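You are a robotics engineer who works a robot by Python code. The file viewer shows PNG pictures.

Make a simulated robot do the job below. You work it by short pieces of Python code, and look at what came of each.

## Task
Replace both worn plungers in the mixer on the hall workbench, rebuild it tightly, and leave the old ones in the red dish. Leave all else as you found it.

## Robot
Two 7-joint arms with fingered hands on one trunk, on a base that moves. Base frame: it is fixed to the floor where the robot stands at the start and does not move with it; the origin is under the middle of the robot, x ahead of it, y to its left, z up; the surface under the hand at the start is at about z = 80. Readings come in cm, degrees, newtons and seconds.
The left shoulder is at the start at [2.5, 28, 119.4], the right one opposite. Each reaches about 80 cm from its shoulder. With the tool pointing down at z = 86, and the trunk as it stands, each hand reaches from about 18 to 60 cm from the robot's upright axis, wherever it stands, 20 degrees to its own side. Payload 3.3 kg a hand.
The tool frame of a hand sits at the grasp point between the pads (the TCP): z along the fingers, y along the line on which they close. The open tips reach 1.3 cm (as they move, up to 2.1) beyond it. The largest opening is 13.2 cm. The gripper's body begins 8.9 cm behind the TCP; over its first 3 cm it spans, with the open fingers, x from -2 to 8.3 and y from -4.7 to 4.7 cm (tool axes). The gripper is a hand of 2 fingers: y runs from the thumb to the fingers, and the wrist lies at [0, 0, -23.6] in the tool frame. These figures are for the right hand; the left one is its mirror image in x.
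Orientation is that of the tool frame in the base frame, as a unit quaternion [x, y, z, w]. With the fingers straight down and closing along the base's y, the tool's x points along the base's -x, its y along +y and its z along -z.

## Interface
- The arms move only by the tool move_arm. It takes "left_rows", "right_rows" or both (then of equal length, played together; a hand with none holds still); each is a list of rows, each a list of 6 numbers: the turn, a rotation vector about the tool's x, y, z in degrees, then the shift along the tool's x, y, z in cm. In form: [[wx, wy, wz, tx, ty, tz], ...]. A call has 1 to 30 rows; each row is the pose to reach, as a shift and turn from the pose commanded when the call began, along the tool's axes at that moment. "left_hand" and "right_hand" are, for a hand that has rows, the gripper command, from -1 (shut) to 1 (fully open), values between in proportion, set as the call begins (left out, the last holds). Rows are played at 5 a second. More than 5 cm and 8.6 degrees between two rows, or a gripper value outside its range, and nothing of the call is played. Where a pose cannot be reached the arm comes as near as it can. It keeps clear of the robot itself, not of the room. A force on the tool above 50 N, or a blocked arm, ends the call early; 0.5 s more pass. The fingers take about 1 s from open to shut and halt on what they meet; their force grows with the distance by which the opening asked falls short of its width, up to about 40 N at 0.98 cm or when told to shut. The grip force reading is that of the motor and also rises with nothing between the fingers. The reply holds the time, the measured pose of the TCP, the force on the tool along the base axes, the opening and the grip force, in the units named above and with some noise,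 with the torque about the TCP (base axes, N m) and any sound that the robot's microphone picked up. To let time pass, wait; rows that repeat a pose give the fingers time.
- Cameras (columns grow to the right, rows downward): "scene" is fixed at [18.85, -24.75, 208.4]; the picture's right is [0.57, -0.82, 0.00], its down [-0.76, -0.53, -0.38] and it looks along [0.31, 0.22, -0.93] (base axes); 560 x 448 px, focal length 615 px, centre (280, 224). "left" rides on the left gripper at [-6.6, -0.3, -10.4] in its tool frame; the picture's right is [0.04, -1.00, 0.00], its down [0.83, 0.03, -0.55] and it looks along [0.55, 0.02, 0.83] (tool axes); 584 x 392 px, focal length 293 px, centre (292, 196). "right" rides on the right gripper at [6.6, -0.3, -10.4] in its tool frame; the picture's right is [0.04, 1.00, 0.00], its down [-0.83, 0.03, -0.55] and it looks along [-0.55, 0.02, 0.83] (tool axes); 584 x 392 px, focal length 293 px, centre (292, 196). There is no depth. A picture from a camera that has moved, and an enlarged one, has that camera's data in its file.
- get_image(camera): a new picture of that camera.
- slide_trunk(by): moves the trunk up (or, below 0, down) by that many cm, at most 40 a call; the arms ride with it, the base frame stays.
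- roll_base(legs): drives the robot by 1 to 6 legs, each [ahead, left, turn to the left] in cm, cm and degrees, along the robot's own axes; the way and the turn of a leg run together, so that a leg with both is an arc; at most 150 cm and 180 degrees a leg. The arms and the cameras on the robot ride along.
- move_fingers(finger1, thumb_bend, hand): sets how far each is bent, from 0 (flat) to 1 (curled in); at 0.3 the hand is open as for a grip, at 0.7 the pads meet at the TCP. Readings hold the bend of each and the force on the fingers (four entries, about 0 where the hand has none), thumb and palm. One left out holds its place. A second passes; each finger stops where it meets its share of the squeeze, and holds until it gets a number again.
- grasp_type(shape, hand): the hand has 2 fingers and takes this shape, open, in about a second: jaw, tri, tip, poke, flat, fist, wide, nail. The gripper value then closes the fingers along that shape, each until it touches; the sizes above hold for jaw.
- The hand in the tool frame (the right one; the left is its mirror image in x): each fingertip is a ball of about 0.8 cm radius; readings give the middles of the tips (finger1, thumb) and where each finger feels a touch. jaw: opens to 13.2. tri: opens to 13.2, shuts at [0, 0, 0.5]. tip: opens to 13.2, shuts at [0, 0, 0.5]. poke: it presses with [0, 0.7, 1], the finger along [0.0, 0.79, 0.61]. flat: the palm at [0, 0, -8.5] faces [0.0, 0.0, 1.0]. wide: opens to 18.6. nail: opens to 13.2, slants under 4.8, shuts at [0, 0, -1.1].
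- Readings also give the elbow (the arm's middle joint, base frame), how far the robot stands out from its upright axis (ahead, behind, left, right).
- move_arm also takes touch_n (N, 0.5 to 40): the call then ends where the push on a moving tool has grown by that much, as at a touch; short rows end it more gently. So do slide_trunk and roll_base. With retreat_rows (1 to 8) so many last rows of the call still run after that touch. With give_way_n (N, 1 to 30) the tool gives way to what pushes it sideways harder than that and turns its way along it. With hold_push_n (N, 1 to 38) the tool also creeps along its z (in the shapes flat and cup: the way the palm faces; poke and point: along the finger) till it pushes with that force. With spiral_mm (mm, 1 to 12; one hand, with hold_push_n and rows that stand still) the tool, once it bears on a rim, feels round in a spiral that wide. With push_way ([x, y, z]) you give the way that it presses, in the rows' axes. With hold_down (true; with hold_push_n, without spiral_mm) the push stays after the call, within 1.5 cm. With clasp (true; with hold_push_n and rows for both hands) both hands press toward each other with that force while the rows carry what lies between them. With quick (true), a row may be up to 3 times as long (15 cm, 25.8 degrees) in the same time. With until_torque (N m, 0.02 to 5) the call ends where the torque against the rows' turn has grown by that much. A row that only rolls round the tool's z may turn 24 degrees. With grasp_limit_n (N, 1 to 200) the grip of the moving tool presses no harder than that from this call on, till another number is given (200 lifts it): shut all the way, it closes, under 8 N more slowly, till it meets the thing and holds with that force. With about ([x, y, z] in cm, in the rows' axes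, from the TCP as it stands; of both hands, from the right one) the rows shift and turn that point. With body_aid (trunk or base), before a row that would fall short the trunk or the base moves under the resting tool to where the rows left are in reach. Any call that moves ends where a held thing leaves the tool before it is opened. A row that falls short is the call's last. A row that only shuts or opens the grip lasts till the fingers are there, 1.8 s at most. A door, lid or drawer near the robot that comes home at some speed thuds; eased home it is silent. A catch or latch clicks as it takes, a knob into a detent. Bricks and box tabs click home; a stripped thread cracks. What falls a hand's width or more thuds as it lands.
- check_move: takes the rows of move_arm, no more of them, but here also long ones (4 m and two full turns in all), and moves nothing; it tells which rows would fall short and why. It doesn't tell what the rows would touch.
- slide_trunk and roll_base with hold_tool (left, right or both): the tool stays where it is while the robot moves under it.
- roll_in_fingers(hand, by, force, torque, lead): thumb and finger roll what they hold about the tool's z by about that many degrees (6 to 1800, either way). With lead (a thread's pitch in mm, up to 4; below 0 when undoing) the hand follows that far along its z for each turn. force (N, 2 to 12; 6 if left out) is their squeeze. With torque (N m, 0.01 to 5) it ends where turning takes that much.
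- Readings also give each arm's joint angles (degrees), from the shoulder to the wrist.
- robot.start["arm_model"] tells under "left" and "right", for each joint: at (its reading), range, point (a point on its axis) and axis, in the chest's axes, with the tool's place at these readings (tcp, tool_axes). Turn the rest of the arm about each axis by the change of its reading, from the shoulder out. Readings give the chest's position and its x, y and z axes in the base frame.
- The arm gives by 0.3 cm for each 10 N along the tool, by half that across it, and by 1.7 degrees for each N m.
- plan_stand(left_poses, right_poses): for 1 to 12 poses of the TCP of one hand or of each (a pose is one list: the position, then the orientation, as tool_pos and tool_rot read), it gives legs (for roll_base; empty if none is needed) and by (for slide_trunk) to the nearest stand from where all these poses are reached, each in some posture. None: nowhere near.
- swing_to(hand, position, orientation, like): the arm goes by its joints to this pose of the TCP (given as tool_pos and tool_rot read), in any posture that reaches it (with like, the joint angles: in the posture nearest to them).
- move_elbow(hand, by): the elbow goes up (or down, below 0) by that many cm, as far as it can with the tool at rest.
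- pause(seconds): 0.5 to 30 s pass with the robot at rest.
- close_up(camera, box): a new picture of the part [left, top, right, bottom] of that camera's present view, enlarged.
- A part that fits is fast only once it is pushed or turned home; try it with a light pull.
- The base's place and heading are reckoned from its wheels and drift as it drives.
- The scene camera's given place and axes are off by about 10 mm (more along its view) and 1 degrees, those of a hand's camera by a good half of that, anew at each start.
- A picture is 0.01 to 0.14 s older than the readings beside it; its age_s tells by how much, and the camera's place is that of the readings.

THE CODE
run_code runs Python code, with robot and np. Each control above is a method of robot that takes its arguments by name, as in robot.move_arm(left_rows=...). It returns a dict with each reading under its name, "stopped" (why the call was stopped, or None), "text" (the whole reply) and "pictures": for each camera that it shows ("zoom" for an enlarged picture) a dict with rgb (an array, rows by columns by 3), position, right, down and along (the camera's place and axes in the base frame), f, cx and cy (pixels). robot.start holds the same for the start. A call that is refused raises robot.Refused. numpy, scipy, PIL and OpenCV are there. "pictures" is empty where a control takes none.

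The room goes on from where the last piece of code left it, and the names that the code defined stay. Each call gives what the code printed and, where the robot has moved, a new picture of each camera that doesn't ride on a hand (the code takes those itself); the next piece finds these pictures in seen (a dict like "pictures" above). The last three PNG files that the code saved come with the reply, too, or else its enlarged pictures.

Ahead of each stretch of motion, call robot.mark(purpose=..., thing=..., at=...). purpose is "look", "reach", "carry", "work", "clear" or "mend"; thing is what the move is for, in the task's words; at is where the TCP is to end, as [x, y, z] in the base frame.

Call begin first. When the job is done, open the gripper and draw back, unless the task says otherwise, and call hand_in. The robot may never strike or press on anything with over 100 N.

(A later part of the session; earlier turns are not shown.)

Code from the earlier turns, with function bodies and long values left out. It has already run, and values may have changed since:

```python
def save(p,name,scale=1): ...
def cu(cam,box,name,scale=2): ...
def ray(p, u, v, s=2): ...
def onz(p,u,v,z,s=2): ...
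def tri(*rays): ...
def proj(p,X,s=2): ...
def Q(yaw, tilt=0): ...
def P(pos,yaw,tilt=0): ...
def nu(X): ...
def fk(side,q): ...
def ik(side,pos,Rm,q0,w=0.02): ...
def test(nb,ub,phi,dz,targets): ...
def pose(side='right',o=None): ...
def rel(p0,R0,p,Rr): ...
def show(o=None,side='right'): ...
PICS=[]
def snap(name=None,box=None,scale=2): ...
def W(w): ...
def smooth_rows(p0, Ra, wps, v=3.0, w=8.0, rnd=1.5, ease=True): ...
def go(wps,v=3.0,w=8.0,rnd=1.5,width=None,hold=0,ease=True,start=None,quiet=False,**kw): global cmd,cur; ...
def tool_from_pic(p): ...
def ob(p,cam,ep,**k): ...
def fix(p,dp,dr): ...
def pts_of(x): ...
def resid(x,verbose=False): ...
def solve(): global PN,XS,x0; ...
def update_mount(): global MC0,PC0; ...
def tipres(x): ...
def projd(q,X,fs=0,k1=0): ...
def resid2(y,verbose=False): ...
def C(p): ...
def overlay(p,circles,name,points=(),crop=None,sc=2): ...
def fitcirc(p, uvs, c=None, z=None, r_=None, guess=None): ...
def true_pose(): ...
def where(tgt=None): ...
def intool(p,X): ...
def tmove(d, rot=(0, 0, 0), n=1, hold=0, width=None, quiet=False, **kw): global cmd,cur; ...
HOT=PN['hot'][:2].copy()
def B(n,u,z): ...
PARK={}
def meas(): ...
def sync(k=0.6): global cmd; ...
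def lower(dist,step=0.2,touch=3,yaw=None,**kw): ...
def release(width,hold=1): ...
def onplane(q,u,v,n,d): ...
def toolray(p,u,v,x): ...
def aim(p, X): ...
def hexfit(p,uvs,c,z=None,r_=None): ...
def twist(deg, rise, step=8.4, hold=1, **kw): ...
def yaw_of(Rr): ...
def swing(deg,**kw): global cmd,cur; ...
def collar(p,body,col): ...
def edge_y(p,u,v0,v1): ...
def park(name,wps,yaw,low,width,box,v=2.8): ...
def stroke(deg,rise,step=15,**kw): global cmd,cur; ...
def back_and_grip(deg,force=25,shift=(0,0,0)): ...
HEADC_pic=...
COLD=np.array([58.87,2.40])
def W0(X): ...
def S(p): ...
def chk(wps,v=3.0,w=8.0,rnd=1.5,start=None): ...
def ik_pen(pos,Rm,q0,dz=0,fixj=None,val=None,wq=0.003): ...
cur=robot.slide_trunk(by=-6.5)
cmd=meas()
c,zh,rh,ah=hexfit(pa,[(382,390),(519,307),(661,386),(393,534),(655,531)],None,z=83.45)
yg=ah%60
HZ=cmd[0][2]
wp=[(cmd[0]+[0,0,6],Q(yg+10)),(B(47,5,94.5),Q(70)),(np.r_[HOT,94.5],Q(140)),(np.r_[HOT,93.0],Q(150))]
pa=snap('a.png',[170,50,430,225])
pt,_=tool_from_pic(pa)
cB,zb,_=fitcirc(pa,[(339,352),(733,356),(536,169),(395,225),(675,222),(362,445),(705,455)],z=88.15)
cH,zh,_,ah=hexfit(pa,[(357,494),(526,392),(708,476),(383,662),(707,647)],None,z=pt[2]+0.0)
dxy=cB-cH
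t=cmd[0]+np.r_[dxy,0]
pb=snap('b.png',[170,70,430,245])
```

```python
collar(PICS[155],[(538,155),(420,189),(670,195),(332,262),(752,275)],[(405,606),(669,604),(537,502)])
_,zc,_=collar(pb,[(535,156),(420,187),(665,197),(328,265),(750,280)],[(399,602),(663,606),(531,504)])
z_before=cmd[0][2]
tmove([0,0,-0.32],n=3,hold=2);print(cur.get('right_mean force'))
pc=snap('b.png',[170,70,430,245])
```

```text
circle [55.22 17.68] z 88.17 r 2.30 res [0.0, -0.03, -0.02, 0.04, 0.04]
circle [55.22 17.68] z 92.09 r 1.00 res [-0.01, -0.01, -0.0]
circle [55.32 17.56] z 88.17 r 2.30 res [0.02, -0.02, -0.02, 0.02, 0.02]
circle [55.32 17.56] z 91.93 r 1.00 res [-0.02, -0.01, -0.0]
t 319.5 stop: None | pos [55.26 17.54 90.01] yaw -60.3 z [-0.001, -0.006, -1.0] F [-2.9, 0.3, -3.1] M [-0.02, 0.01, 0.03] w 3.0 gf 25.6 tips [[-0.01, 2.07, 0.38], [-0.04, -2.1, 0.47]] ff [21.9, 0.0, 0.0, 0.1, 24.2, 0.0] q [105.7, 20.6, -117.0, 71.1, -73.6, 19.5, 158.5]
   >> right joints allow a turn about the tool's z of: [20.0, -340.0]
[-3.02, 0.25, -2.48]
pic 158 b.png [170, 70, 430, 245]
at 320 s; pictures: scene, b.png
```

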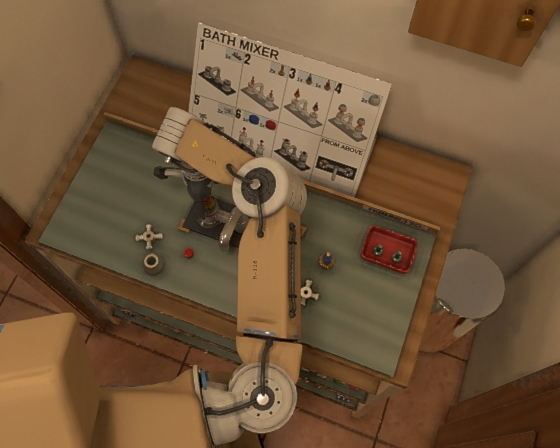

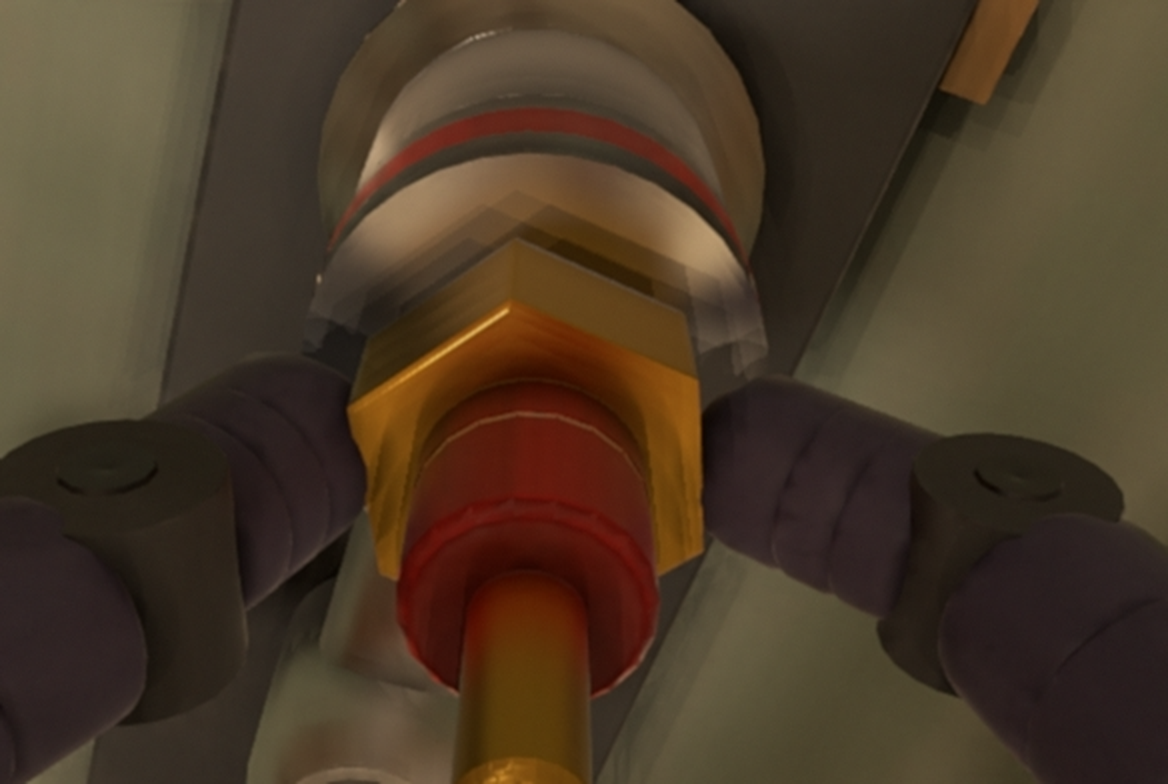

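```python
_,_,_,ah=hexfit(pc,[(347,412),(511,301),(699,377),(381,574),(703,554)],None,z=tool_from_pic(pc)[0][2])
back_and_grip(307.5,shift=(-0.04,0,-0.12))
pb=snap('a.png',[170,70,430,245])
stroke(-307,-0.17,until_torque=0.25)
pc=snap('b.png',[170,70,430,245])
```

```text
circle [55.33 17.56] z 90.13 r 1.70 res [0.01, -0.01, 0.01, -0.0, -0.0]
corners [-171.87  127.48   68.12 -113.57    5.87] -> corner dir 7.2; grip yaw (flats) 7.2 mod 60
t 323.6 stop: None | pos [55.42 17.74 90.11] yaw -112.2 z [-0.004, -0.001, -1.0] F [0.6, -0.1, 0.7] M [-0.01, 0.01, -0.02] w 3.92 gf 0.0 tips [[0.03, 2.83, 0.41], [0.01, -2.98, 0.47]] ff [0.1, 0.0, 0.1, 0.1, 0.0, 0.0] q [110.9, 18.3, -129.6, 74.7, -62.1, 26.3, -143.2]
   >> right joints allow a turn about the tool's z of: [320.0, -40.0]
t 324.7 stop: None | pos [55.38 17.73 89.94] yaw -112.3 z [-0.004, -0.001, -1.0] F [1.5, 2.9, -0.4] M [-0.02, -0.04, 0.0] w 2.92 gf 25.5 tips [[0.02, 2.04, 0.51], [0.07, -2.34, 0.36]] ff [22.7, 0.0, 0.1, 0.0, 23.0, 0.1] q [110.9, 18.4, -129.6, 74.7, -62.0, 26.2, -143.0]
   >> right joints allow a turn about the tool's z of: [320.0, -40.0]
pic 159 a.png [170, 70, 430, 245]
t 329.5 stop: None | pos [55.11 17.8  89.89] yaw -59.5 z [0.0, 0.004, -1.0] F [-4.0, 3.3, -0.4] M [0.02, 0.05, 0.04] w 2.83 gf 25.4 tips [[0.02, 2.04, 0.51], [0.03, -2.17, 0.35]] ff [22.7, 0.0, 0.1, 0.0, 24.5, 0.0] q [103.0, 21.5, -112.3, 70.2, -76.1, 16.0, 156.4]
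   >> right joints allow a turn about the tool's z of: [20.0, -340.0]
pic 160 b.png [170, 70, 430, 245]
at 329 s; pictures: scene, a.png, b.png
```

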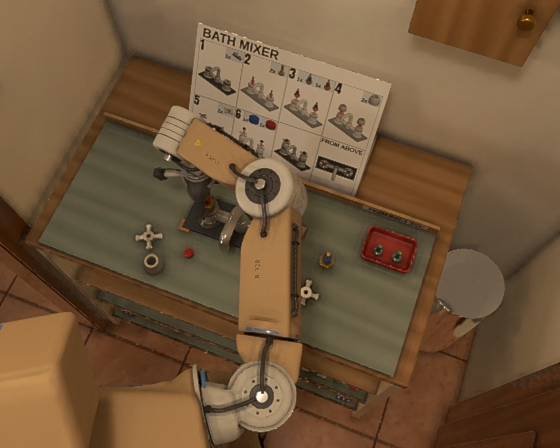

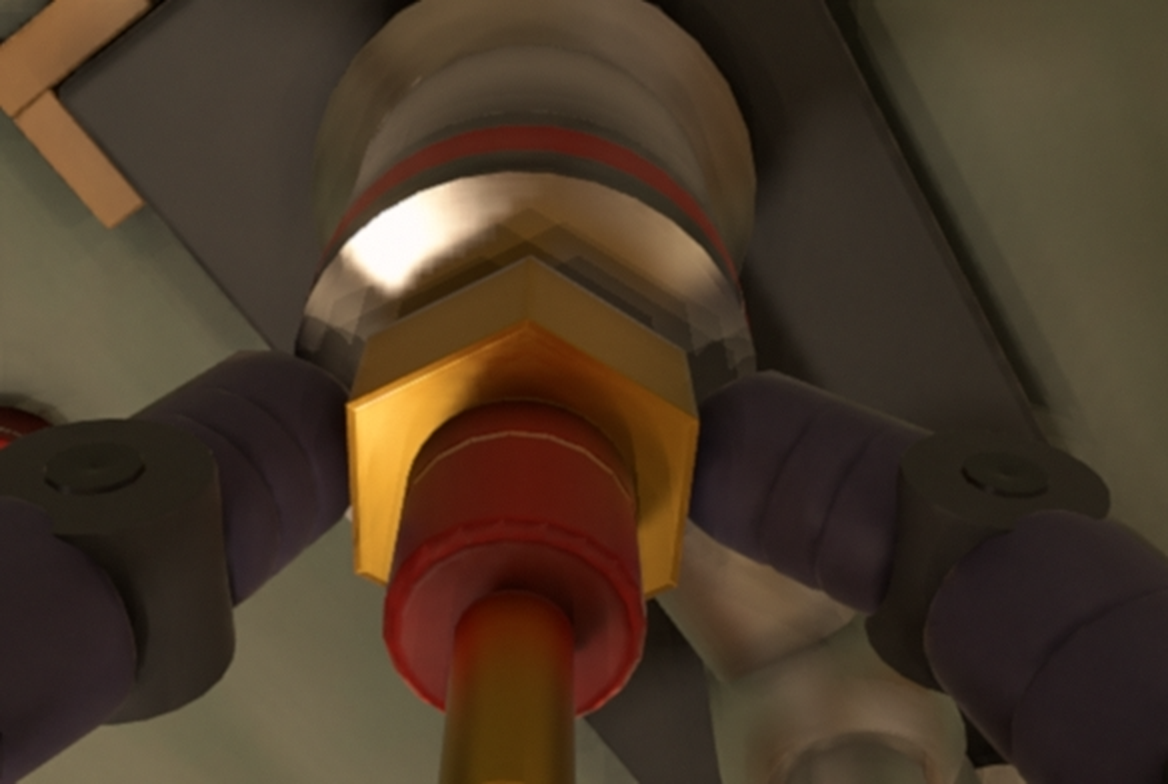

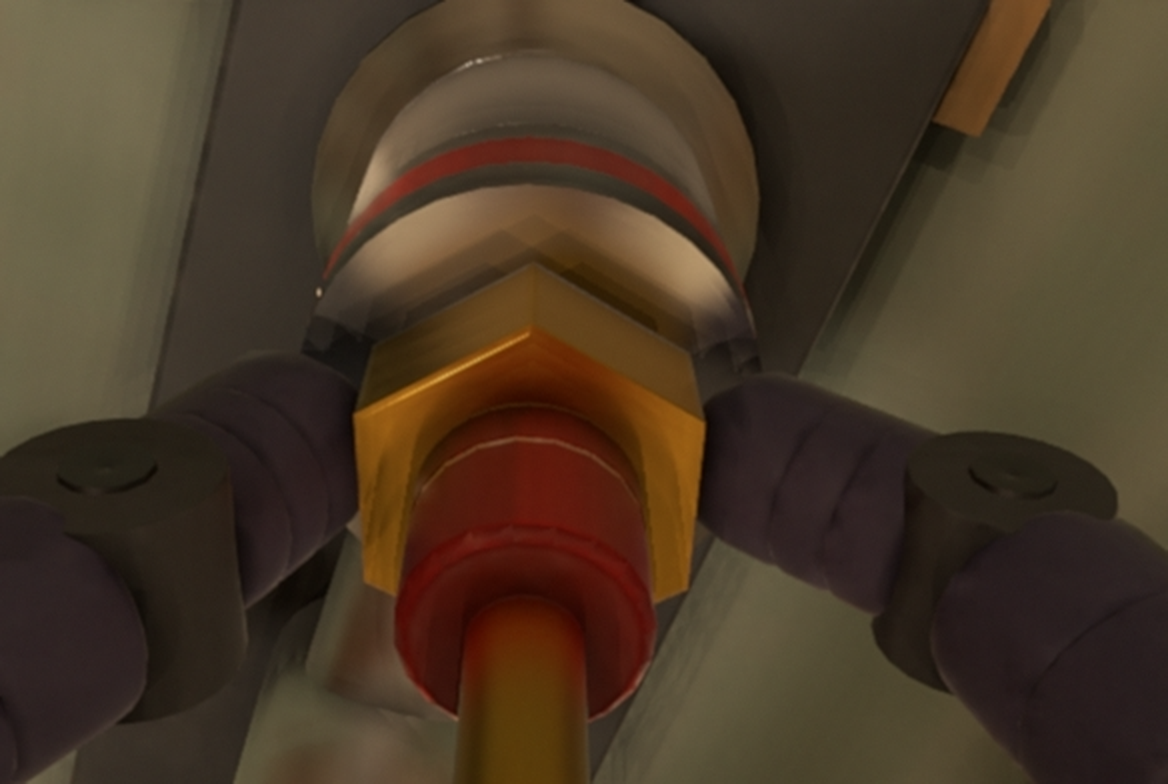

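```python
back_and_grip(300,shift=(-0.06,-0.06,0.0))
stroke(-300,-0.167,until_torque=0.25)
pb=snap('a.png',[170,70,430,245])
assert not cur['stopped']
back_and_grip(300,force=200)
pc=snap('b.png',[170,70,430,245])
stroke(-215,-0.12,until_torque=0.2)
pd=snap('c.png',[170,70,430,245])
```

```text
t 335.1 stop: None | pos [55.18 17.5  89.93] yaw -119.2 z [0.0, -0.004, -1.0] F [0.0, 0.3, 0.6] M [0.04, -0.02, 0.0] w 4.0 gf 0.0 tips [[0.01, 2.83, 0.51], [-0.01, -2.76, 0.38]] ff [0.0, 0.0, 0.0, 0.0, 0.0, 0.1] q [109.8, 18.7, -128.1, 74.8, -63.2, 24.8, -136.4]
   >> right joints allow a turn about the tool's z of: [320.0, -40.0]
t 335.9 stop: None | pos [55.33 17.47 89.77] yaw -119.2 z [-0.002, -0.004, -1.0] F [-0.8, -1.8, -0.4] M [0.02, 0.02, -0.03] w 2.91 gf 11.9 tips [[-0.01, 2.23, 0.53], [0.01, -2.31, 0.47]] ff [10.5, 0.0, 0.0, 0.0, 10.4, 0.1] q [109.7, 18.8, -128.2, 74.8, -63.1, 24.8, -136.3]
   >> right joints allow a turn about the tool's z of: [320.0, -40.0]
t 340.6 stop: None | pos [55.38 17.35 89.6 ] yaw -59.7 z [0.0, 0.0, -1.0] F [0.3, -3.0, -0.6] M [0.01, -0.07, 0.04] w 2.86 gf 25.1 tips [[0.08, 2.16, 0.48], [-0.05, -2.31, 0.45]] ff [22.2, 0.0, 0.0, 0.1, 23.9, 0.1] q [103.6, 21.6, -113.7, 70.6, -75.4, 16.8, 156.8]
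   >> right joints allow a turn about the tool's z of: [20.0, -340.0]
pic 161 a.png [170, 70, 430, 245]
t 345.1 stop: None | pos [55.25 17.72 89.7 ] yaw -119.2 z [-0.003, 0.001, -1.0] F [-0.2, 0.8, 0.6] M [-0.04, 0.02, 0.0] w 3.91 gf 0.1 tips [[-0.04, 2.83, 0.53], [-0.06, -2.76, 0.43]] ff [0.0, 0.0, 0.0, 0.0, 0.0, 0.0] q [109.8, 18.6, -128.9, 74.6, -62.2, 25.3, -136.3]
   >> right joints allow a turn about the tool's z of: [320.0, -40.0]
t 346.2 stop: None | pos [55.22 17.7  89.57] yaw -119.5 z [-0.006, -0.001, -1.0] F [-1.8, 0.9, 0.9] M [0.01, -0.06, -0.05] w 2.94 gf 40.3 tips [[-0.02, 2.18, 0.44], [-0.04, -2.17, 0.43]] ff [35.3, 0.0, 0.1, 0.0, 36.4, 0.0] q [109.7, 18.7, -128.8, 74.7, -62.2, 25.2, -136.0]
   >> right joints allow a turn about the tool's z of: [320.0, -40.0]
pic 162 b.png [170, 70, 430, 245]
t 349.9 stop: None | pos [55.31 17.66 89.47] yaw 25.7 z [-0.007, 0.003, -1.0] F [0.3, 2.1, -1.3] M [0.13, 0.06, 0.1] w 2.96 gf 40.2 tips [[-0.02, 2.18, 0.44], [-0.04, -2.17, 0.43]] ff [44.8, 0.0, 0.0, 0.1, 36.5, 0.0] q [104.6, 21.2, -116.2, 71.3, -73.2, 18.5, 72.6]
   >> right joints allow a turn about the tool's z of: [100.0, -260.0]
pic 163 c.png [170, 70, 430, 245]
at 350 s; pictures: scene, a.png, b.png, c.png
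```

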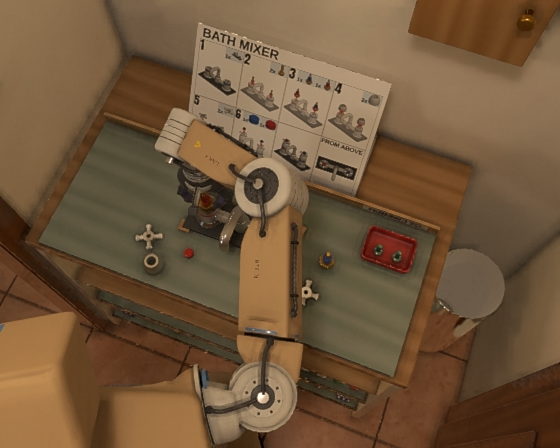

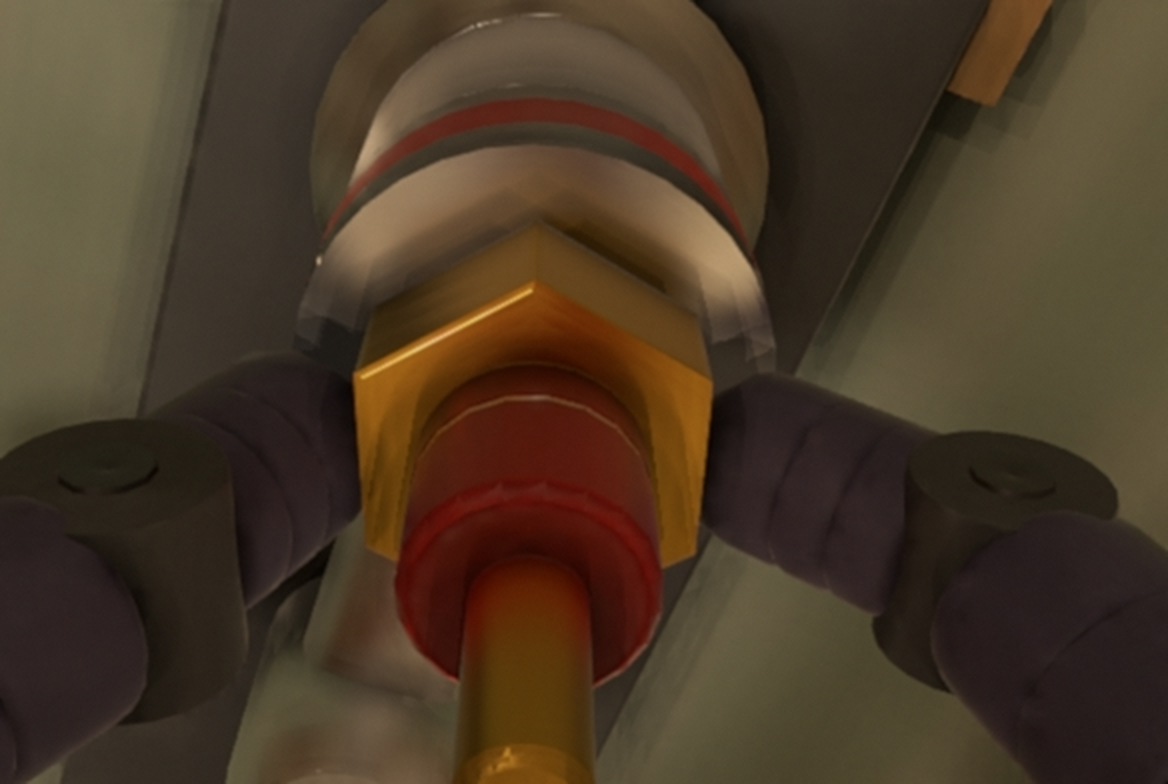

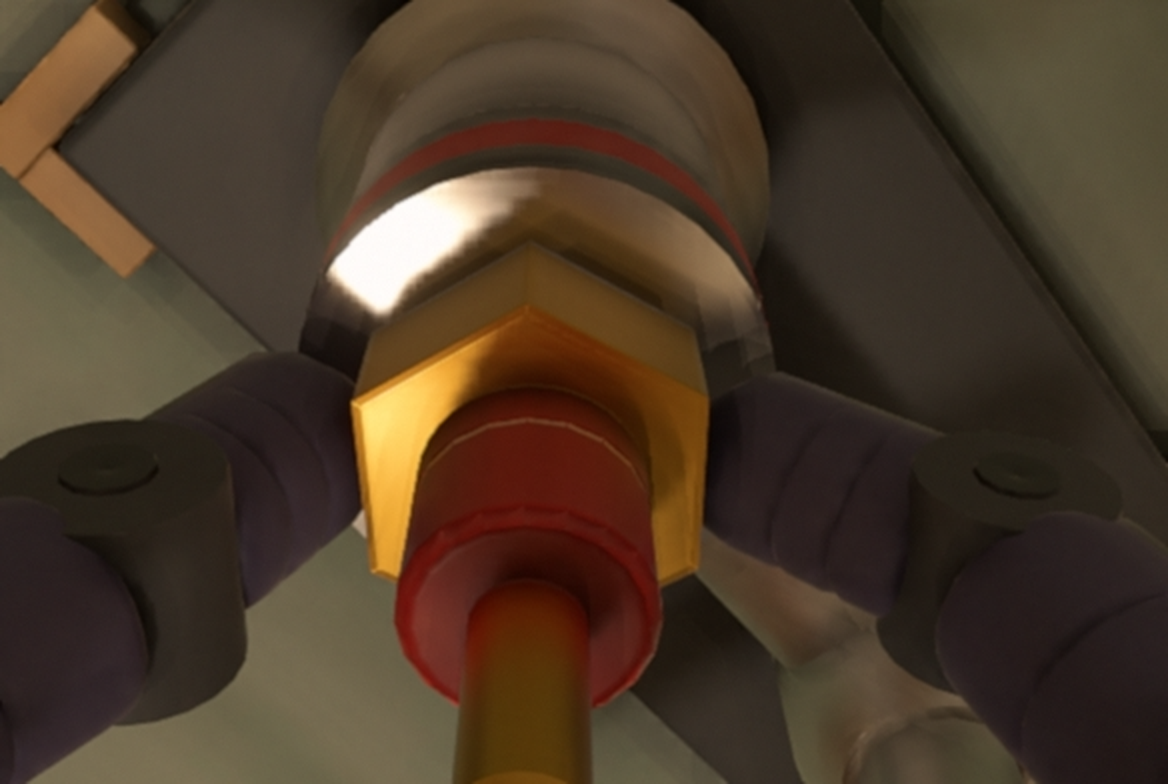

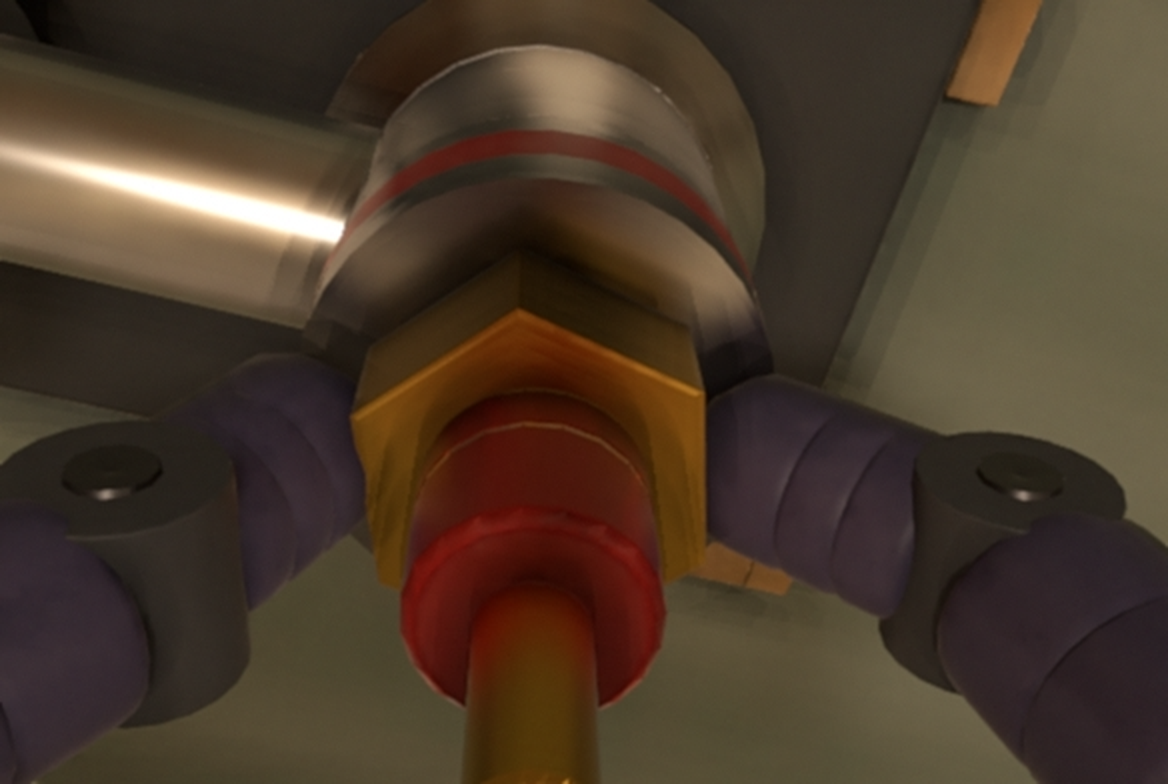

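```python
tmove([0,0,-0.12],rot=(0,0,36),n=12,hold=0,until_torque=0.36)
pd=snap('c.png',[170,70,430,245])
```

```text
t 352.5 stop: None | pos [55.31 17.66 89.49] yaw -10.0 z [-0.006, 0.003, -1.0] F [-0.9, 1.5, 0.9] M [0.15, 0.03, 0.19] w 2.95 gf 40.0 tips [[-0.02, 2.18, 0.44], [-0.04, -2.17, 0.43]] ff [42.4, 0.1, 0.0, 0.0, 35.6, 0.0] q [103.7, 21.5, -115.3, 71.2, -73.5, 17.5, 108.0]
   >> right joints allow a turn about the tool's z of: [70.0, -290.0]
pic 164 c.png [170, 70, 430, 245]
at 353 s; pictures: scene, c.png
```

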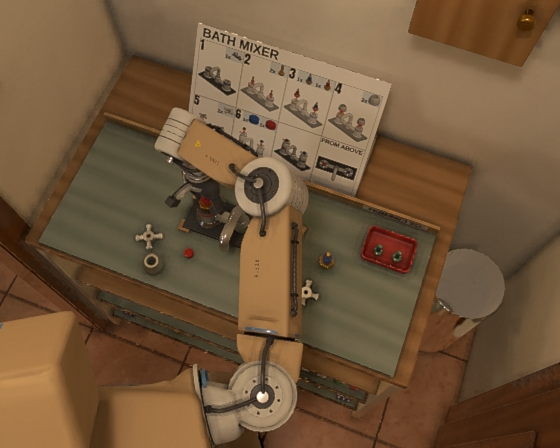

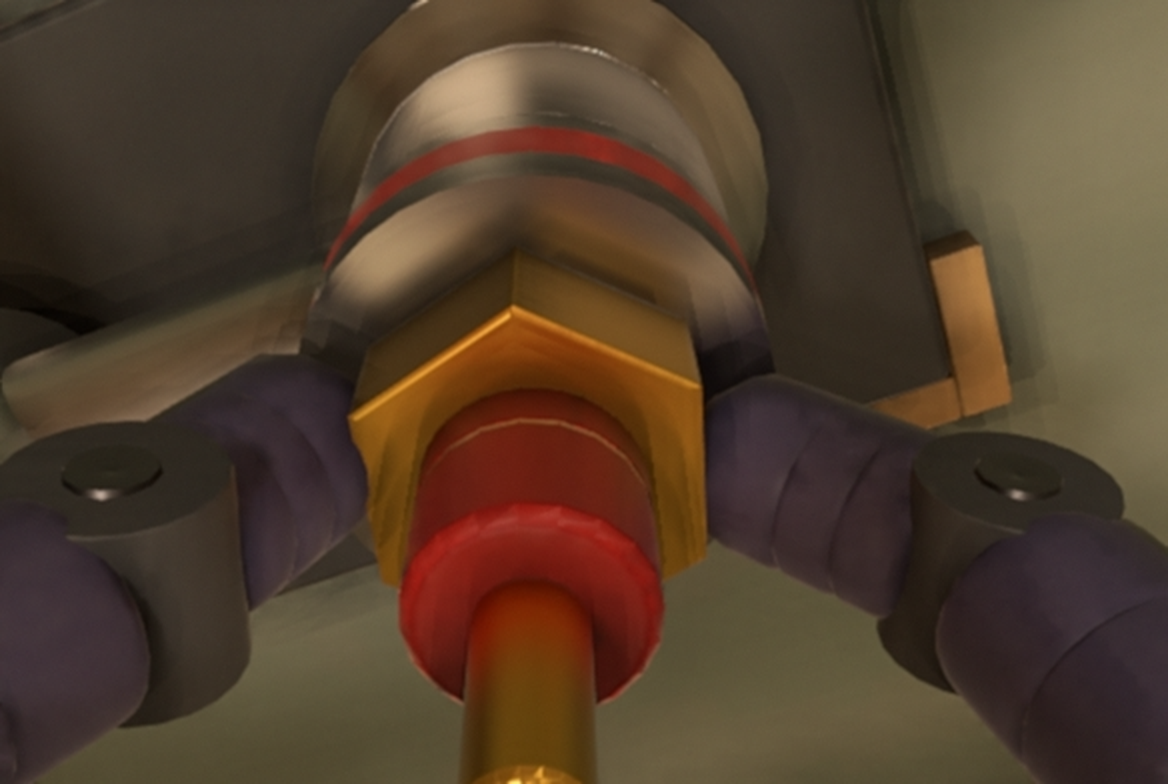

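```python
tmove([0,0,-0.15],rot=(0,0,39),n=13,hold=0,until_torque=0.3)
pd=snap('c.png',[170,70,430,245])
```

```text
t 356.3 stop: stopped in row 13 (right hand): the torque grew by the amount asked; the commanded pose is now the measured one | pos [55.24 17.6  89.56] yaw -43.1 z [-0.003, -0.001, -1.0] F [1.1, -0.8, -0.1] M [0.03, -0.05, 0.24] w 2.99 gf 39.8 tips [[-0.02, 2.18, 0.44], [0.02, -2.14, 0.27]] ff [38.1, 0.0, 0.1, 0.1, 37.7, 0.0] q [104.3, 21.0, -116.2, 71.1, -73.3, 18.2, 141.5]
   >> right joints allow a turn about the tool's z of: [30.0, -330.0]
   >> stopped in row 13 (right hand): the torque grew by the amount asked; the commanded pose is now the measured one
pic 165 c.png [170, 70, 430, 245]
at 356 s; pictures: scene, c.png
```

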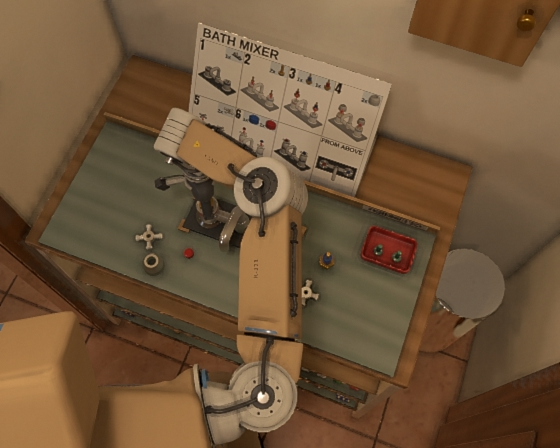

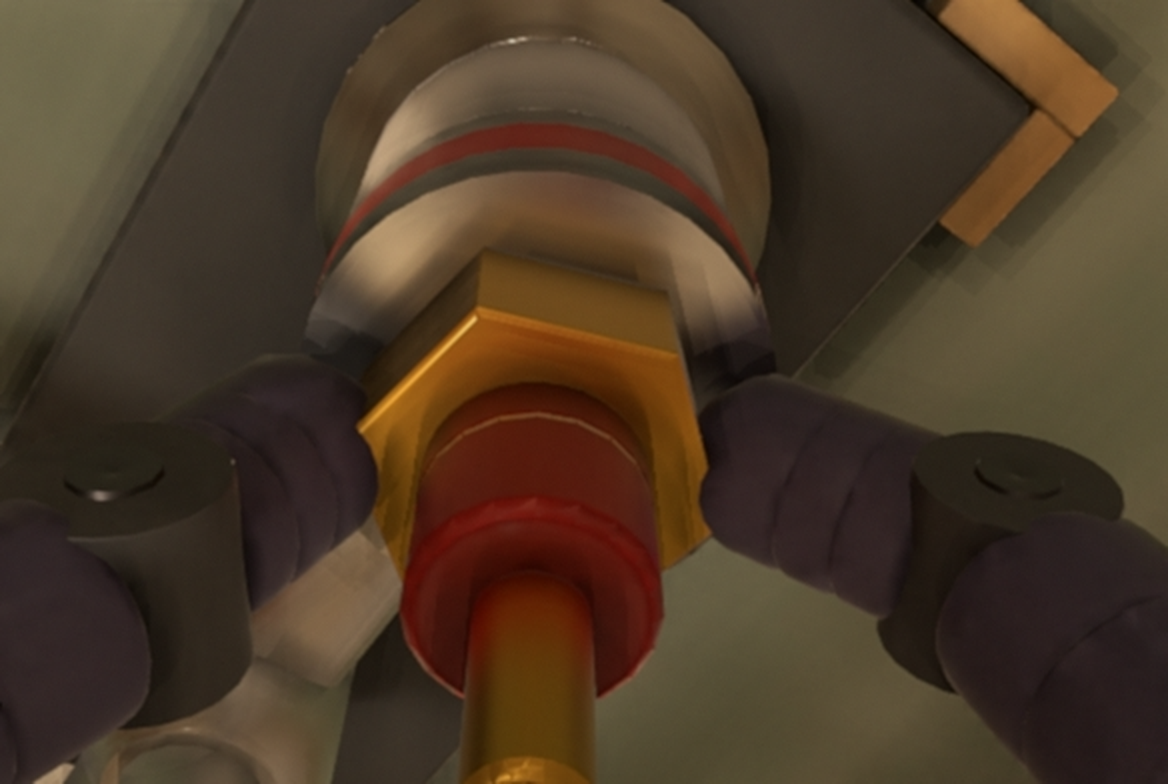

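```python
_,_,_,a1=hexfit(pd,[(357,430),(480,307),(677,351),(714,535)],None,z=89.66)
tmove([0,0,0],rot=(0,0,7),n=3,hold=1)
pe=snap('c.png',[170,70,430,245])
```

```text
circle [55.26 17.66] z 89.66 r 1.62 res [-0.0, 0.01, -0.01, 0.0]
corners [-147.86  155.95   95.75   27.89] -> corner dir -27.0; grip yaw (flats) 33.0 mod 60
t 357.2 stop: None | pos [55.11 17.71 89.54] yaw -49.8 z [-0.003, 0.003, -1.0] F [1.6, 1.7, 0.4] M [0.0, 0.0, 0.74] w 3.02 gf 39.7 tips [[0.01, 2.23, 0.4], [0.02, -2.14, 0.27]] ff [43.0, 0.0, 0.0, 0.1, 41.4, 0.0] q [103.6, 21.4, -114.5, 71.0, -74.4, 17.1, 147.5]
   >> right joints allow a turn about the tool's z of: [30.0, -330.0]
pic 166 c.png [170, 70, 430, 245]
at 357 s; pictures: scene, c.png
```

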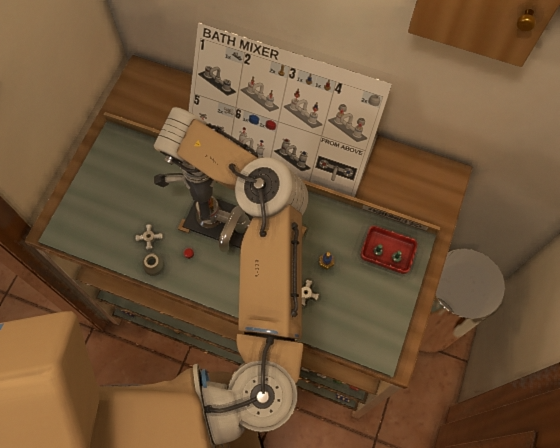

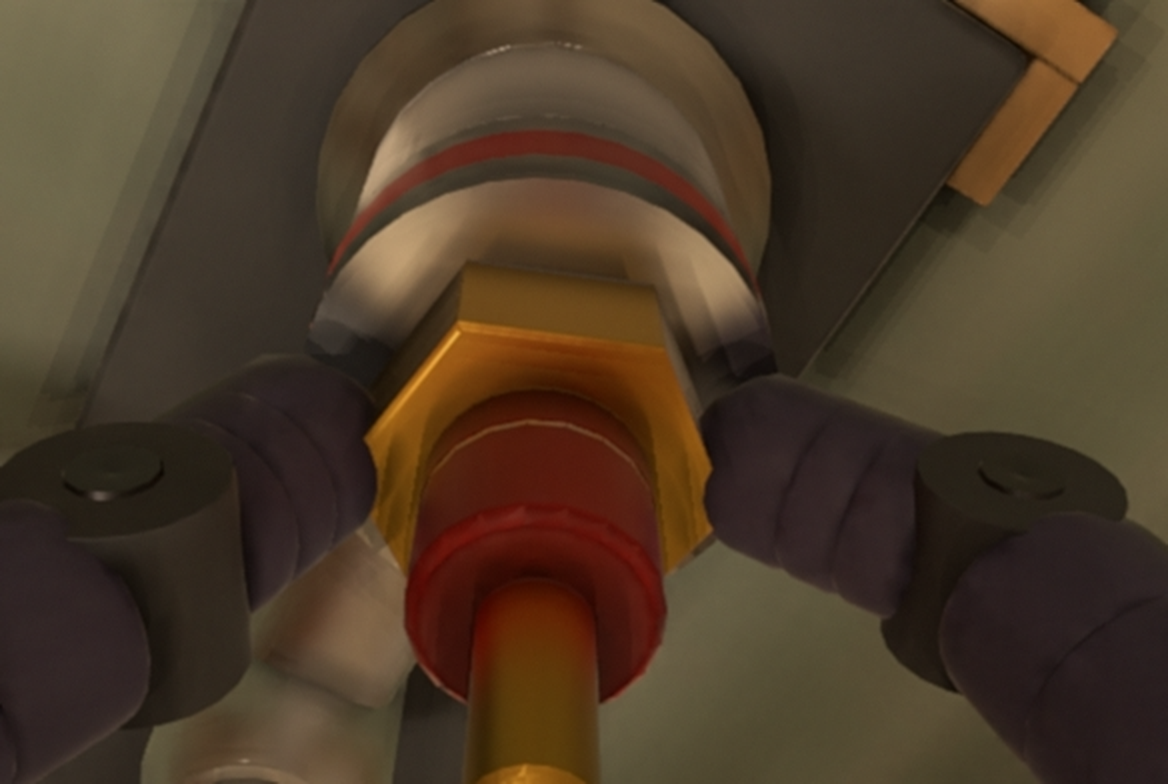

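```python
_,_,_,a2=hexfit(pe,[(364,440),(458,322),(664,347),(714,528)],None,z=89.66)
robot.mark(purpose='clear',thing='hot headgear, tight',at=[*HOT,99])
tmove([0,0,0],rot=(0,0,-3),hold=1,width=4.4);sync()
HC=PARK['head_cold'][0]
_,zh,rh,ah=hexfit(HEADC_pic,[(436,327),(603,267),(739,366),(426,473),(703,510)],None,z=83.45)
yg=ah%60+60;print(yg)
robot.mark(purpose='reach',thing='cold headgear on the mat',at=list(HC))
wp=[(cmd[0]+[0,0,5.5],Q(-45)),(cmd[0]+[0,0,9.3],Q(-30)),(B(57.5,-6,99.3),Q(20)),(B(57,-23.5,94),Q(85)),(np.r_[HC[:2],86.8],Q(yg))]
assert chk(wp,v=3.2,w=8.4,rnd=1.0)
go(wp,v=3.2,w=8.4,rnd=1.0,hold=1);sync()
pa=snap('a.png',[170,40,430,215])
```

```text
circle [55.28 17.78] z 89.66 r 1.57 res [-0.01, 0.02, -0.01, 0.01]
corners [-151.61  157.65   93.56   23.51] -> corner dir -29.2; grip yaw (flats) 30.8 mod 60
t 358.1 stop: None | pos [55.15 17.68 89.59] yaw -48.1 z [-0.003, -0.003, -1.0] F [-0.4, -0.6, -0.5] M [-0.02, 0.02, 0.0] w 4.36 gf 0.0 tips [[-0.04, 2.91, 0.55], [-0.06, -2.95, 0.35]] ff [0.1, 0.0, 0.0, 0.1, 0.0, 0.1] q [103.7, 21.0, -114.9, 70.5, -74.4, 17.5, 145.6]
   >> right joints allow a turn about the tool's z of: [30.0, -330.0]
circle [60.96 -9.86] z 83.45 r 1.68 res [0.01, -0.01, 0.01, -0.01, -0.0]
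corners [ -23.23  -83.61 -143.1    35.84  155.85] -> corner dir -23.6; grip yaw (flats) 36.4 mod 60
96.3514222750227
21 every row is in reach
t 363.5 stop: None | pos [60.65 -9.73 86.8 ] yaw 95.8 z [0.002, -0.004, -1.0] F [0.2, -0.1, -0.1] M [0.01, 0.01, -0.01] w 4.34 gf 0.0 tips [[-0.02, 3.08, 0.64], [0.01, -2.91, 0.49]] ff [0.0, 0.0, 0.0, 0.0, 0.0, 0.0] q [122.1, 71.8, -135.2, 107.9, -72.3, 3.7, -14.6]
   >> right joints allow a turn about the tool's z of: [180.0, -150.0]
    err [-0.22  0.03  0.  ] [-0.24 -0.09 -0.51] rows 22
pic 169 a.png [170, 40, 430, 215]
at 363 s; pictures: scene, a.png
```

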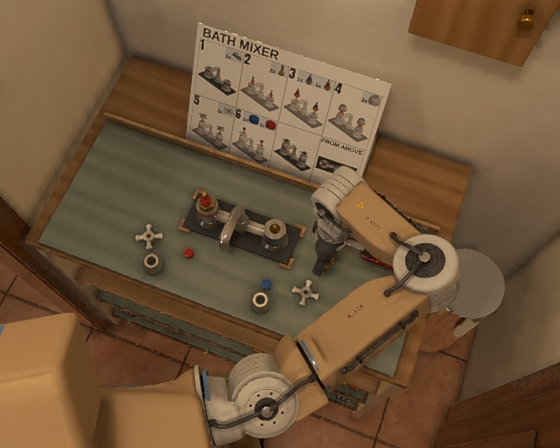

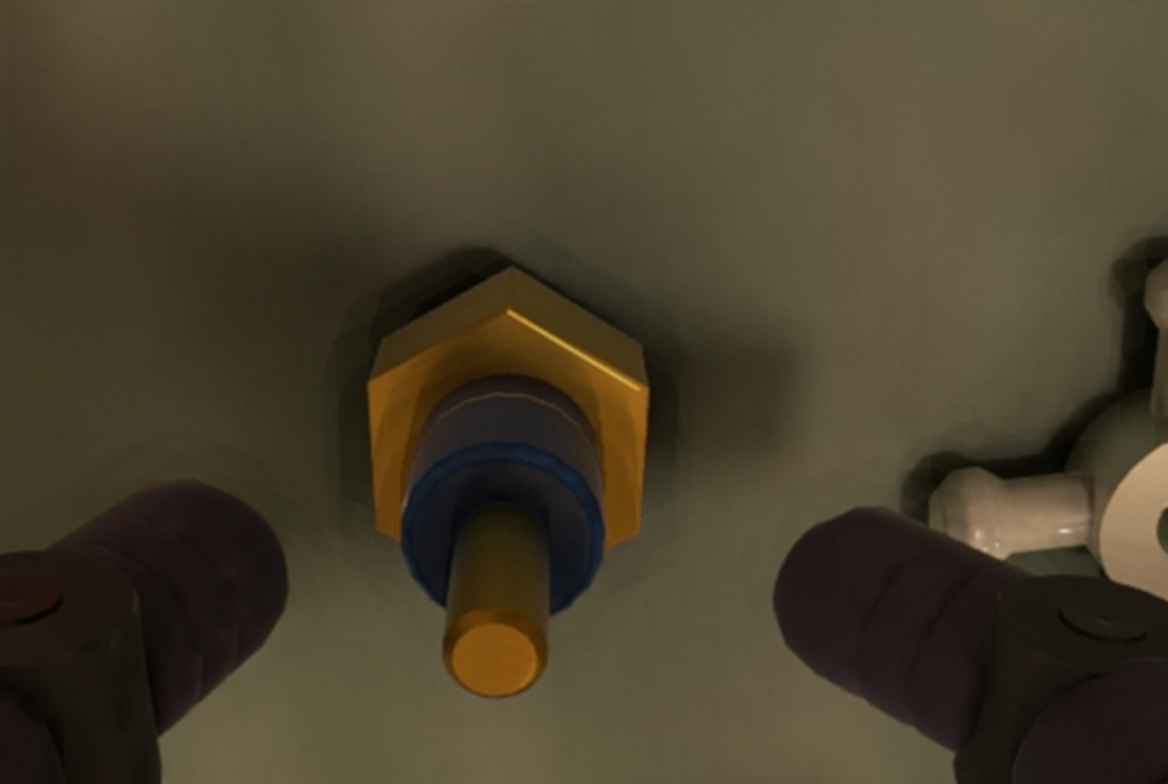

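```python
c,zh,rh,ah=hexfit(pa,[(367,381),(508,309),(649,389),(376,528),(640,532)],None,z=83.45)
t=aim(pa,[*c,83.52]);print(t)
yg=ah%60+60
go([(t+[0,0,1.0],Q(yg)),(t,Q(yg))],v=1.4,rnd=0.5,hold=1)
robot.mark(purpose='carry',thing='cold headgear onto the cold tap',at=[*COLD,90.3])
tmove([0,0,0],hold=1,width=0,grasp_limit_n=25)
pb=snap('b.png',[170,70,430,245])
sync(0.4);HZ=cmd[0][2];print(HZ)
wp=[(cmd[0]+[0,0,6],Q(yg+10)),(B(57.3,-19,94.5),Q(130)),(np.r_[COLD,94.5],Q(160)),(np.r_[COLD,93.0],Q(165))]
assert chk(wp,v=2.6,w=8.3,rnd=1.0)
go(wp,v=2.6,w=8.3,rnd=1.0,hold=1);sync()
pa=snap('a.png',[170,50,430,225])
```

```text
circle [60.82 -9.84] z 83.45 r 1.68 res [0.03, -0.03, 0.02, -0.01, -0.0]
corners [ -24.38  -83.46 -143.63   35.51  157.89] -> corner dir -23.6; grip yaw (flats) 36.4 mod 60
[61.01 -9.75 83.57]
t 364.7 stop: None | pos [60.93 -9.71 83.57] yaw 96.3 z [-0.001, -0.004, -1.0] F [0.3, -0.3, 0.2] M [-0.05, -0.01, 0.0] w 4.34 gf 0.0 tips [[-0.02, 3.08, 0.64], [0.01, -2.91, 0.49]] ff [0.0, 0.0, 0.0, 0.0, 0.0, 0.0] q [111.0, 71.8, -128.9, 104.5, -69.0, 0.8, -17.3]
   >> right joints allow a turn about the tool's z of: [190.0, -150.0]
    err [-0.08  0.04  0.  ] [-0.25  0.07 -0.06] rows 5
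t 366.1 stop: None | pos [60.91 -9.71 83.52] yaw 96.3 z [-0.003, -0.003, -1.0] F [0.1, 0.3, 0.4] M [0.02, 0.06, 0.02] w 2.96 gf 11.4 tips [[-0.12, 2.18, 0.5], [-0.02, -2.16, 0.4]] ff [12.3, 0.0, 0.0, 0.0, 12.3, 0.0] q [110.9, 71.7, -129.0, 104.5, -68.9, 0.7, -17.3]
   >> right joints allow a turn about the tool's z of: [190.0, -150.0]
pic 170 b.png [170, 70, 430, 245]
83.56300352917067
11 every row is in reach
t 369.0 stop: None | pos [58.78  2.24 93.04] yaw 165.1 z [-0.0, -0.002, -1.0] F [0.1, 0.4, -0.9] M [-0.02, -0.03, 0.01] w 2.94 gf 24.7 tips [[-0.12, 2.18, 0.5], [-0.02, -2.16, 0.4]] ff [21.9, 0.0, 0.2, 0.0, 21.6, 0.0] q [120.4, 49.6, -125.3, 101.4, -74.1, 15.3, -68.6]
   >> right joints allow a turn about the tool's z of: [240.0, -100.0]
    err [-0.09 -0.16  0.04] [-0.11  0.01  0.07] rows 12
pic 173 a.png [170, 50, 430, 225]
at 369 s; pictures: scene, b.png, a.png
```

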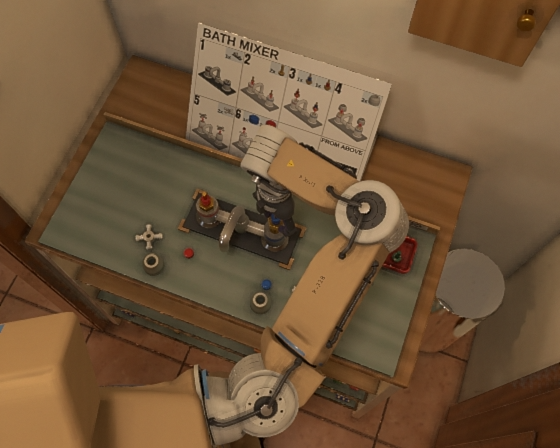

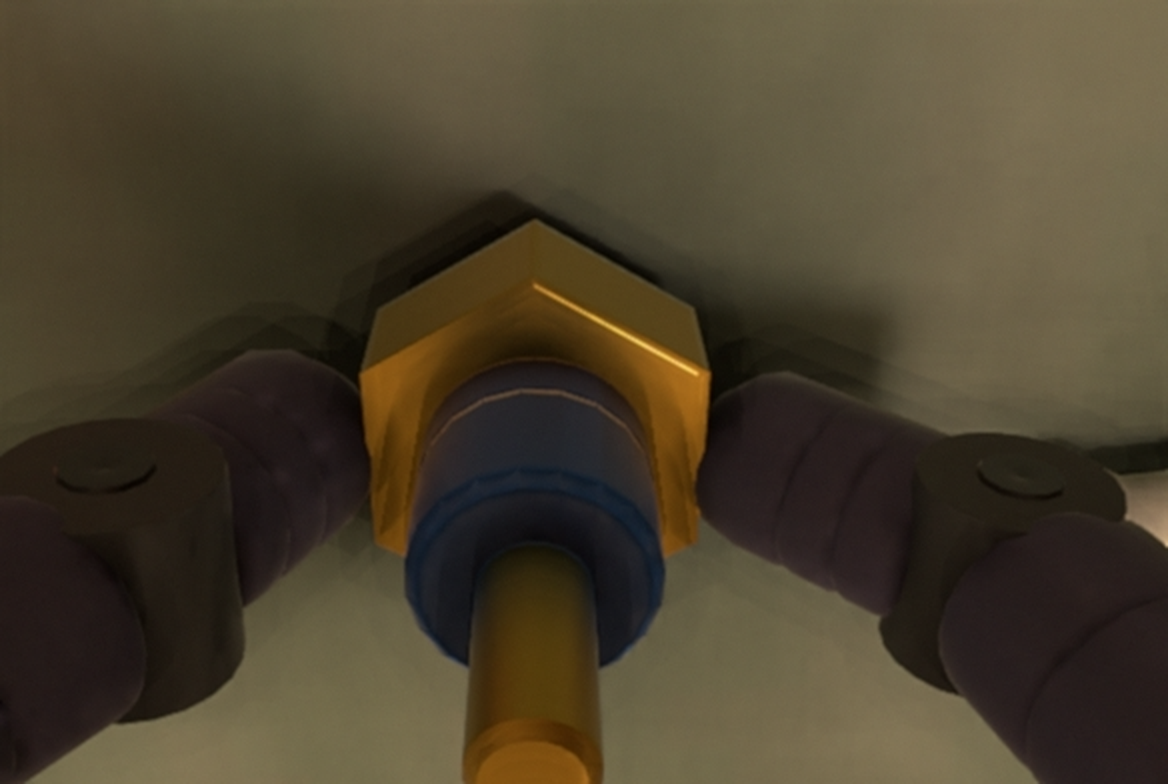

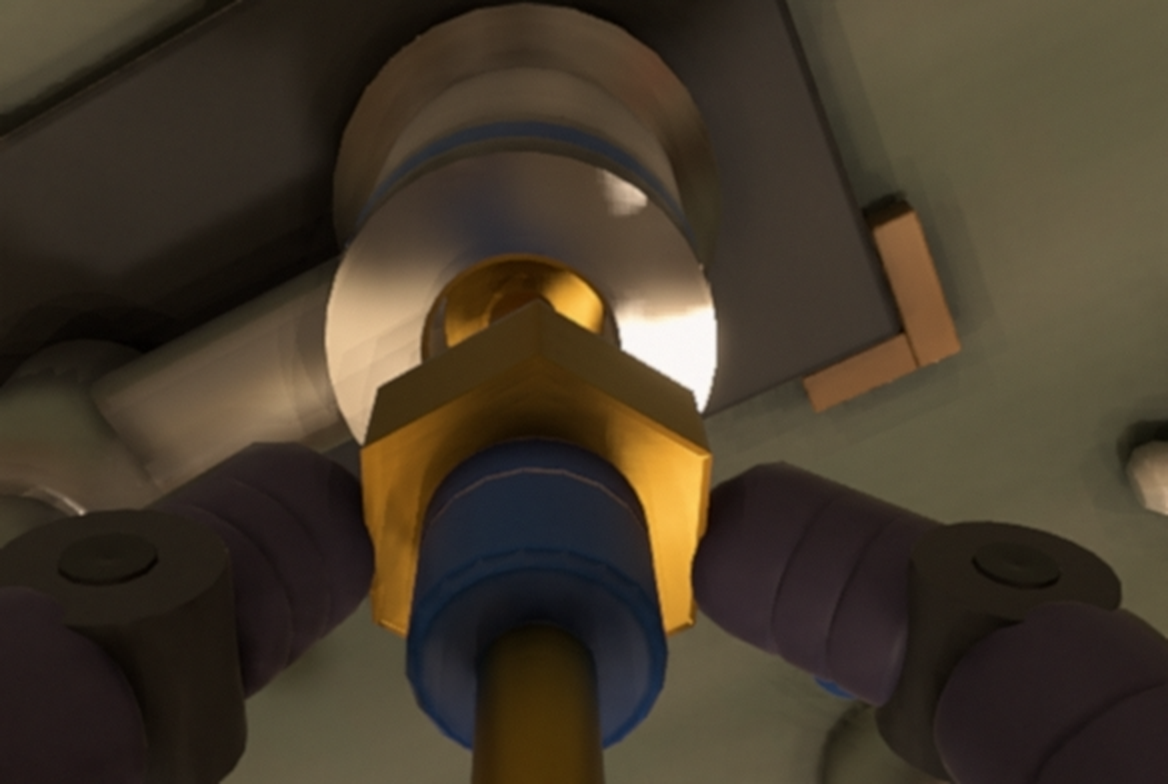

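```python
pt,_=tool_from_pic(pa)
body=[(325,333),(717,338),(521,151),(380,210),(660,203),(360,440),(703,412)]
cB,zb,_=fitcirc(pa,body,z=88.15)
hx=[(362,448),(539,362),(712,456),(375,621),(695,622)]
_,zf,_,_=hexfit(pa,hx,None,r_=1.69)
cH,zh,_,ah=hexfit(pa,hx,None,z=pt[2]-0.18)
fitcirc(pa,[(405,655),(668,652),(536,548)],r_=1.0,z=pt[2]-0.18+1.85)
pt0,_=tool_from_pic(pb)
c0,_,_,_=hexfit(pb,[(360,373),(535,283),(712,375),(377,543),(698,541)],None,z=83.45);print(intool(pb,[*c0,83.45]))
c0,_,_=fitcirc(pb,[(404,577),(666,573),(535,467)],r_=1.0,z=83.45+1.85);print(intool(pb,[*c0,85.3]))
print(intool(pa,[*cH,zh]),pt,cB-cH)
```

```text
circle [58.98  2.41] z 88.15 r 2.29 res [0.02, -0.01, -0.01, -0.02, 0.02, -0.01, 0.0]
circle [58.95  2.24] z 92.80 r 1.69 res [0.02, -0.03, 0.02, -0.01, -0.01]
corners [  45.25  -14.35  -74.15  106.13 -132.64] -> corner dir -14.0; grip yaw (flats) 46.0 mod 60
circle [58.99  2.23] z 92.86 r 1.68 res [0.02, -0.03, 0.02, -0.01, -0.01]
corners [  45.25  -14.35  -74.15  106.13 -132.64] -> corner dir -14.0; grip yaw (flats) 46.0 mod 60
circle [58.94  2.22] z 94.71 r 1.00 res [-0.0, -0.0, 0.0]
circle [60.92 -9.97] z 83.45 r 1.69 res [0.03, -0.03, 0.02, -0.01, -0.01]
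corners [ -22.05  -81.69 -142.21   37.92  159.3 ] -> corner dir -21.7; grip yaw (flats) 38.3 mod 60
[0.08 0.01 0.14]
circle [60.92 -9.96] z 85.30 r 1.00 res [-0.01, -0.01, 0.0]
[ 0.08  0.01 -1.71]
[ 0.16 -0.01  0.18] [58.83  2.27 93.04] [-0.01  0.19]
at 369 s; pictures: none, as the robot has not moved
```

```python
t=cmd[0]+np.r_[-0.05,0.19,0]
go([(t+[0,0,-0.3],Q(165)),(np.r_[t[:2],90.0],Q(165))],v=0.25,rnd=0.1,ease=False,touch_n=4)
pb=snap('a.png',[170,70,430,245])
sync(0.5);print(cmd[0])
assert cmd[0][2]<90.65
robot.mark(purpose='work',thing='screw in the cold headgear',at=[*COLD,89.7])
tmove([0,0,0.1],rot=(0,0,8),n=1,quiet=True)
stroke(-217,-0.12,step=12,until_torque=0.25)
pc=snap('b.png',[170,70,430,245])
```

```text
t 372.4 stop: stopped in row 13 (right hand): the force on the tool changed by as much as was asked; the commanded pose now lies on the row's line, as far along as the tool got | pos [58.81  2.49 90.31] yaw 165.1 z [-0.0, -0.002, -1.0] F [-2.0, -0.3, 0.2] M [-0.05, -0.04, 0.03] w 2.95 gf 25.2 tips [[-0.12, 2.18, 0.5], [0.04, -2.13, 0.39]] ff [22.9, 0.0, 0.1, 0.0, 22.2, 0.0] q [115.9, 49.3, -125.6, 100.7, -70.9, 12.2, -68.3]
   >> right joints allow a turn about the tool's z of: [240.0, -110.0]
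   >> stopped in row 13 (right hand): the force on the tool changed by as much as was asked; the commanded pose now lies on the row's line, as far along as the tool got
    err [ 0.03 -0.01  0.31] [-0.11  0.01  0.05] rows 13
pic 174 a.png [170, 70, 430, 245]
[58.81  2.51 90.28]
t 377.3 stop: None | pos [59.03  2.35 90.2 ] yaw -60.7 z [0.004, -0.005, -1.0] F [6.4, -8.8, 3.5] M [-0.06, -0.07, 0.05] w 2.99 gf 24.6 tips [[-0.02, 2.13, 0.34], [0.07, -2.15, 0.39]] ff [26.3, 0.0, 0.0, 0.1, 25.0, 0.1] q [110.6, 50.9, -117.7, 99.4, -76.0, 9.3, 155.4]
   >> right joints allow a turn about the tool's z of: [20.0, -330.0]
pic 176 b.png [170, 70, 430, 245]
at 377 s; pictures: scene, a.png, b.png
```

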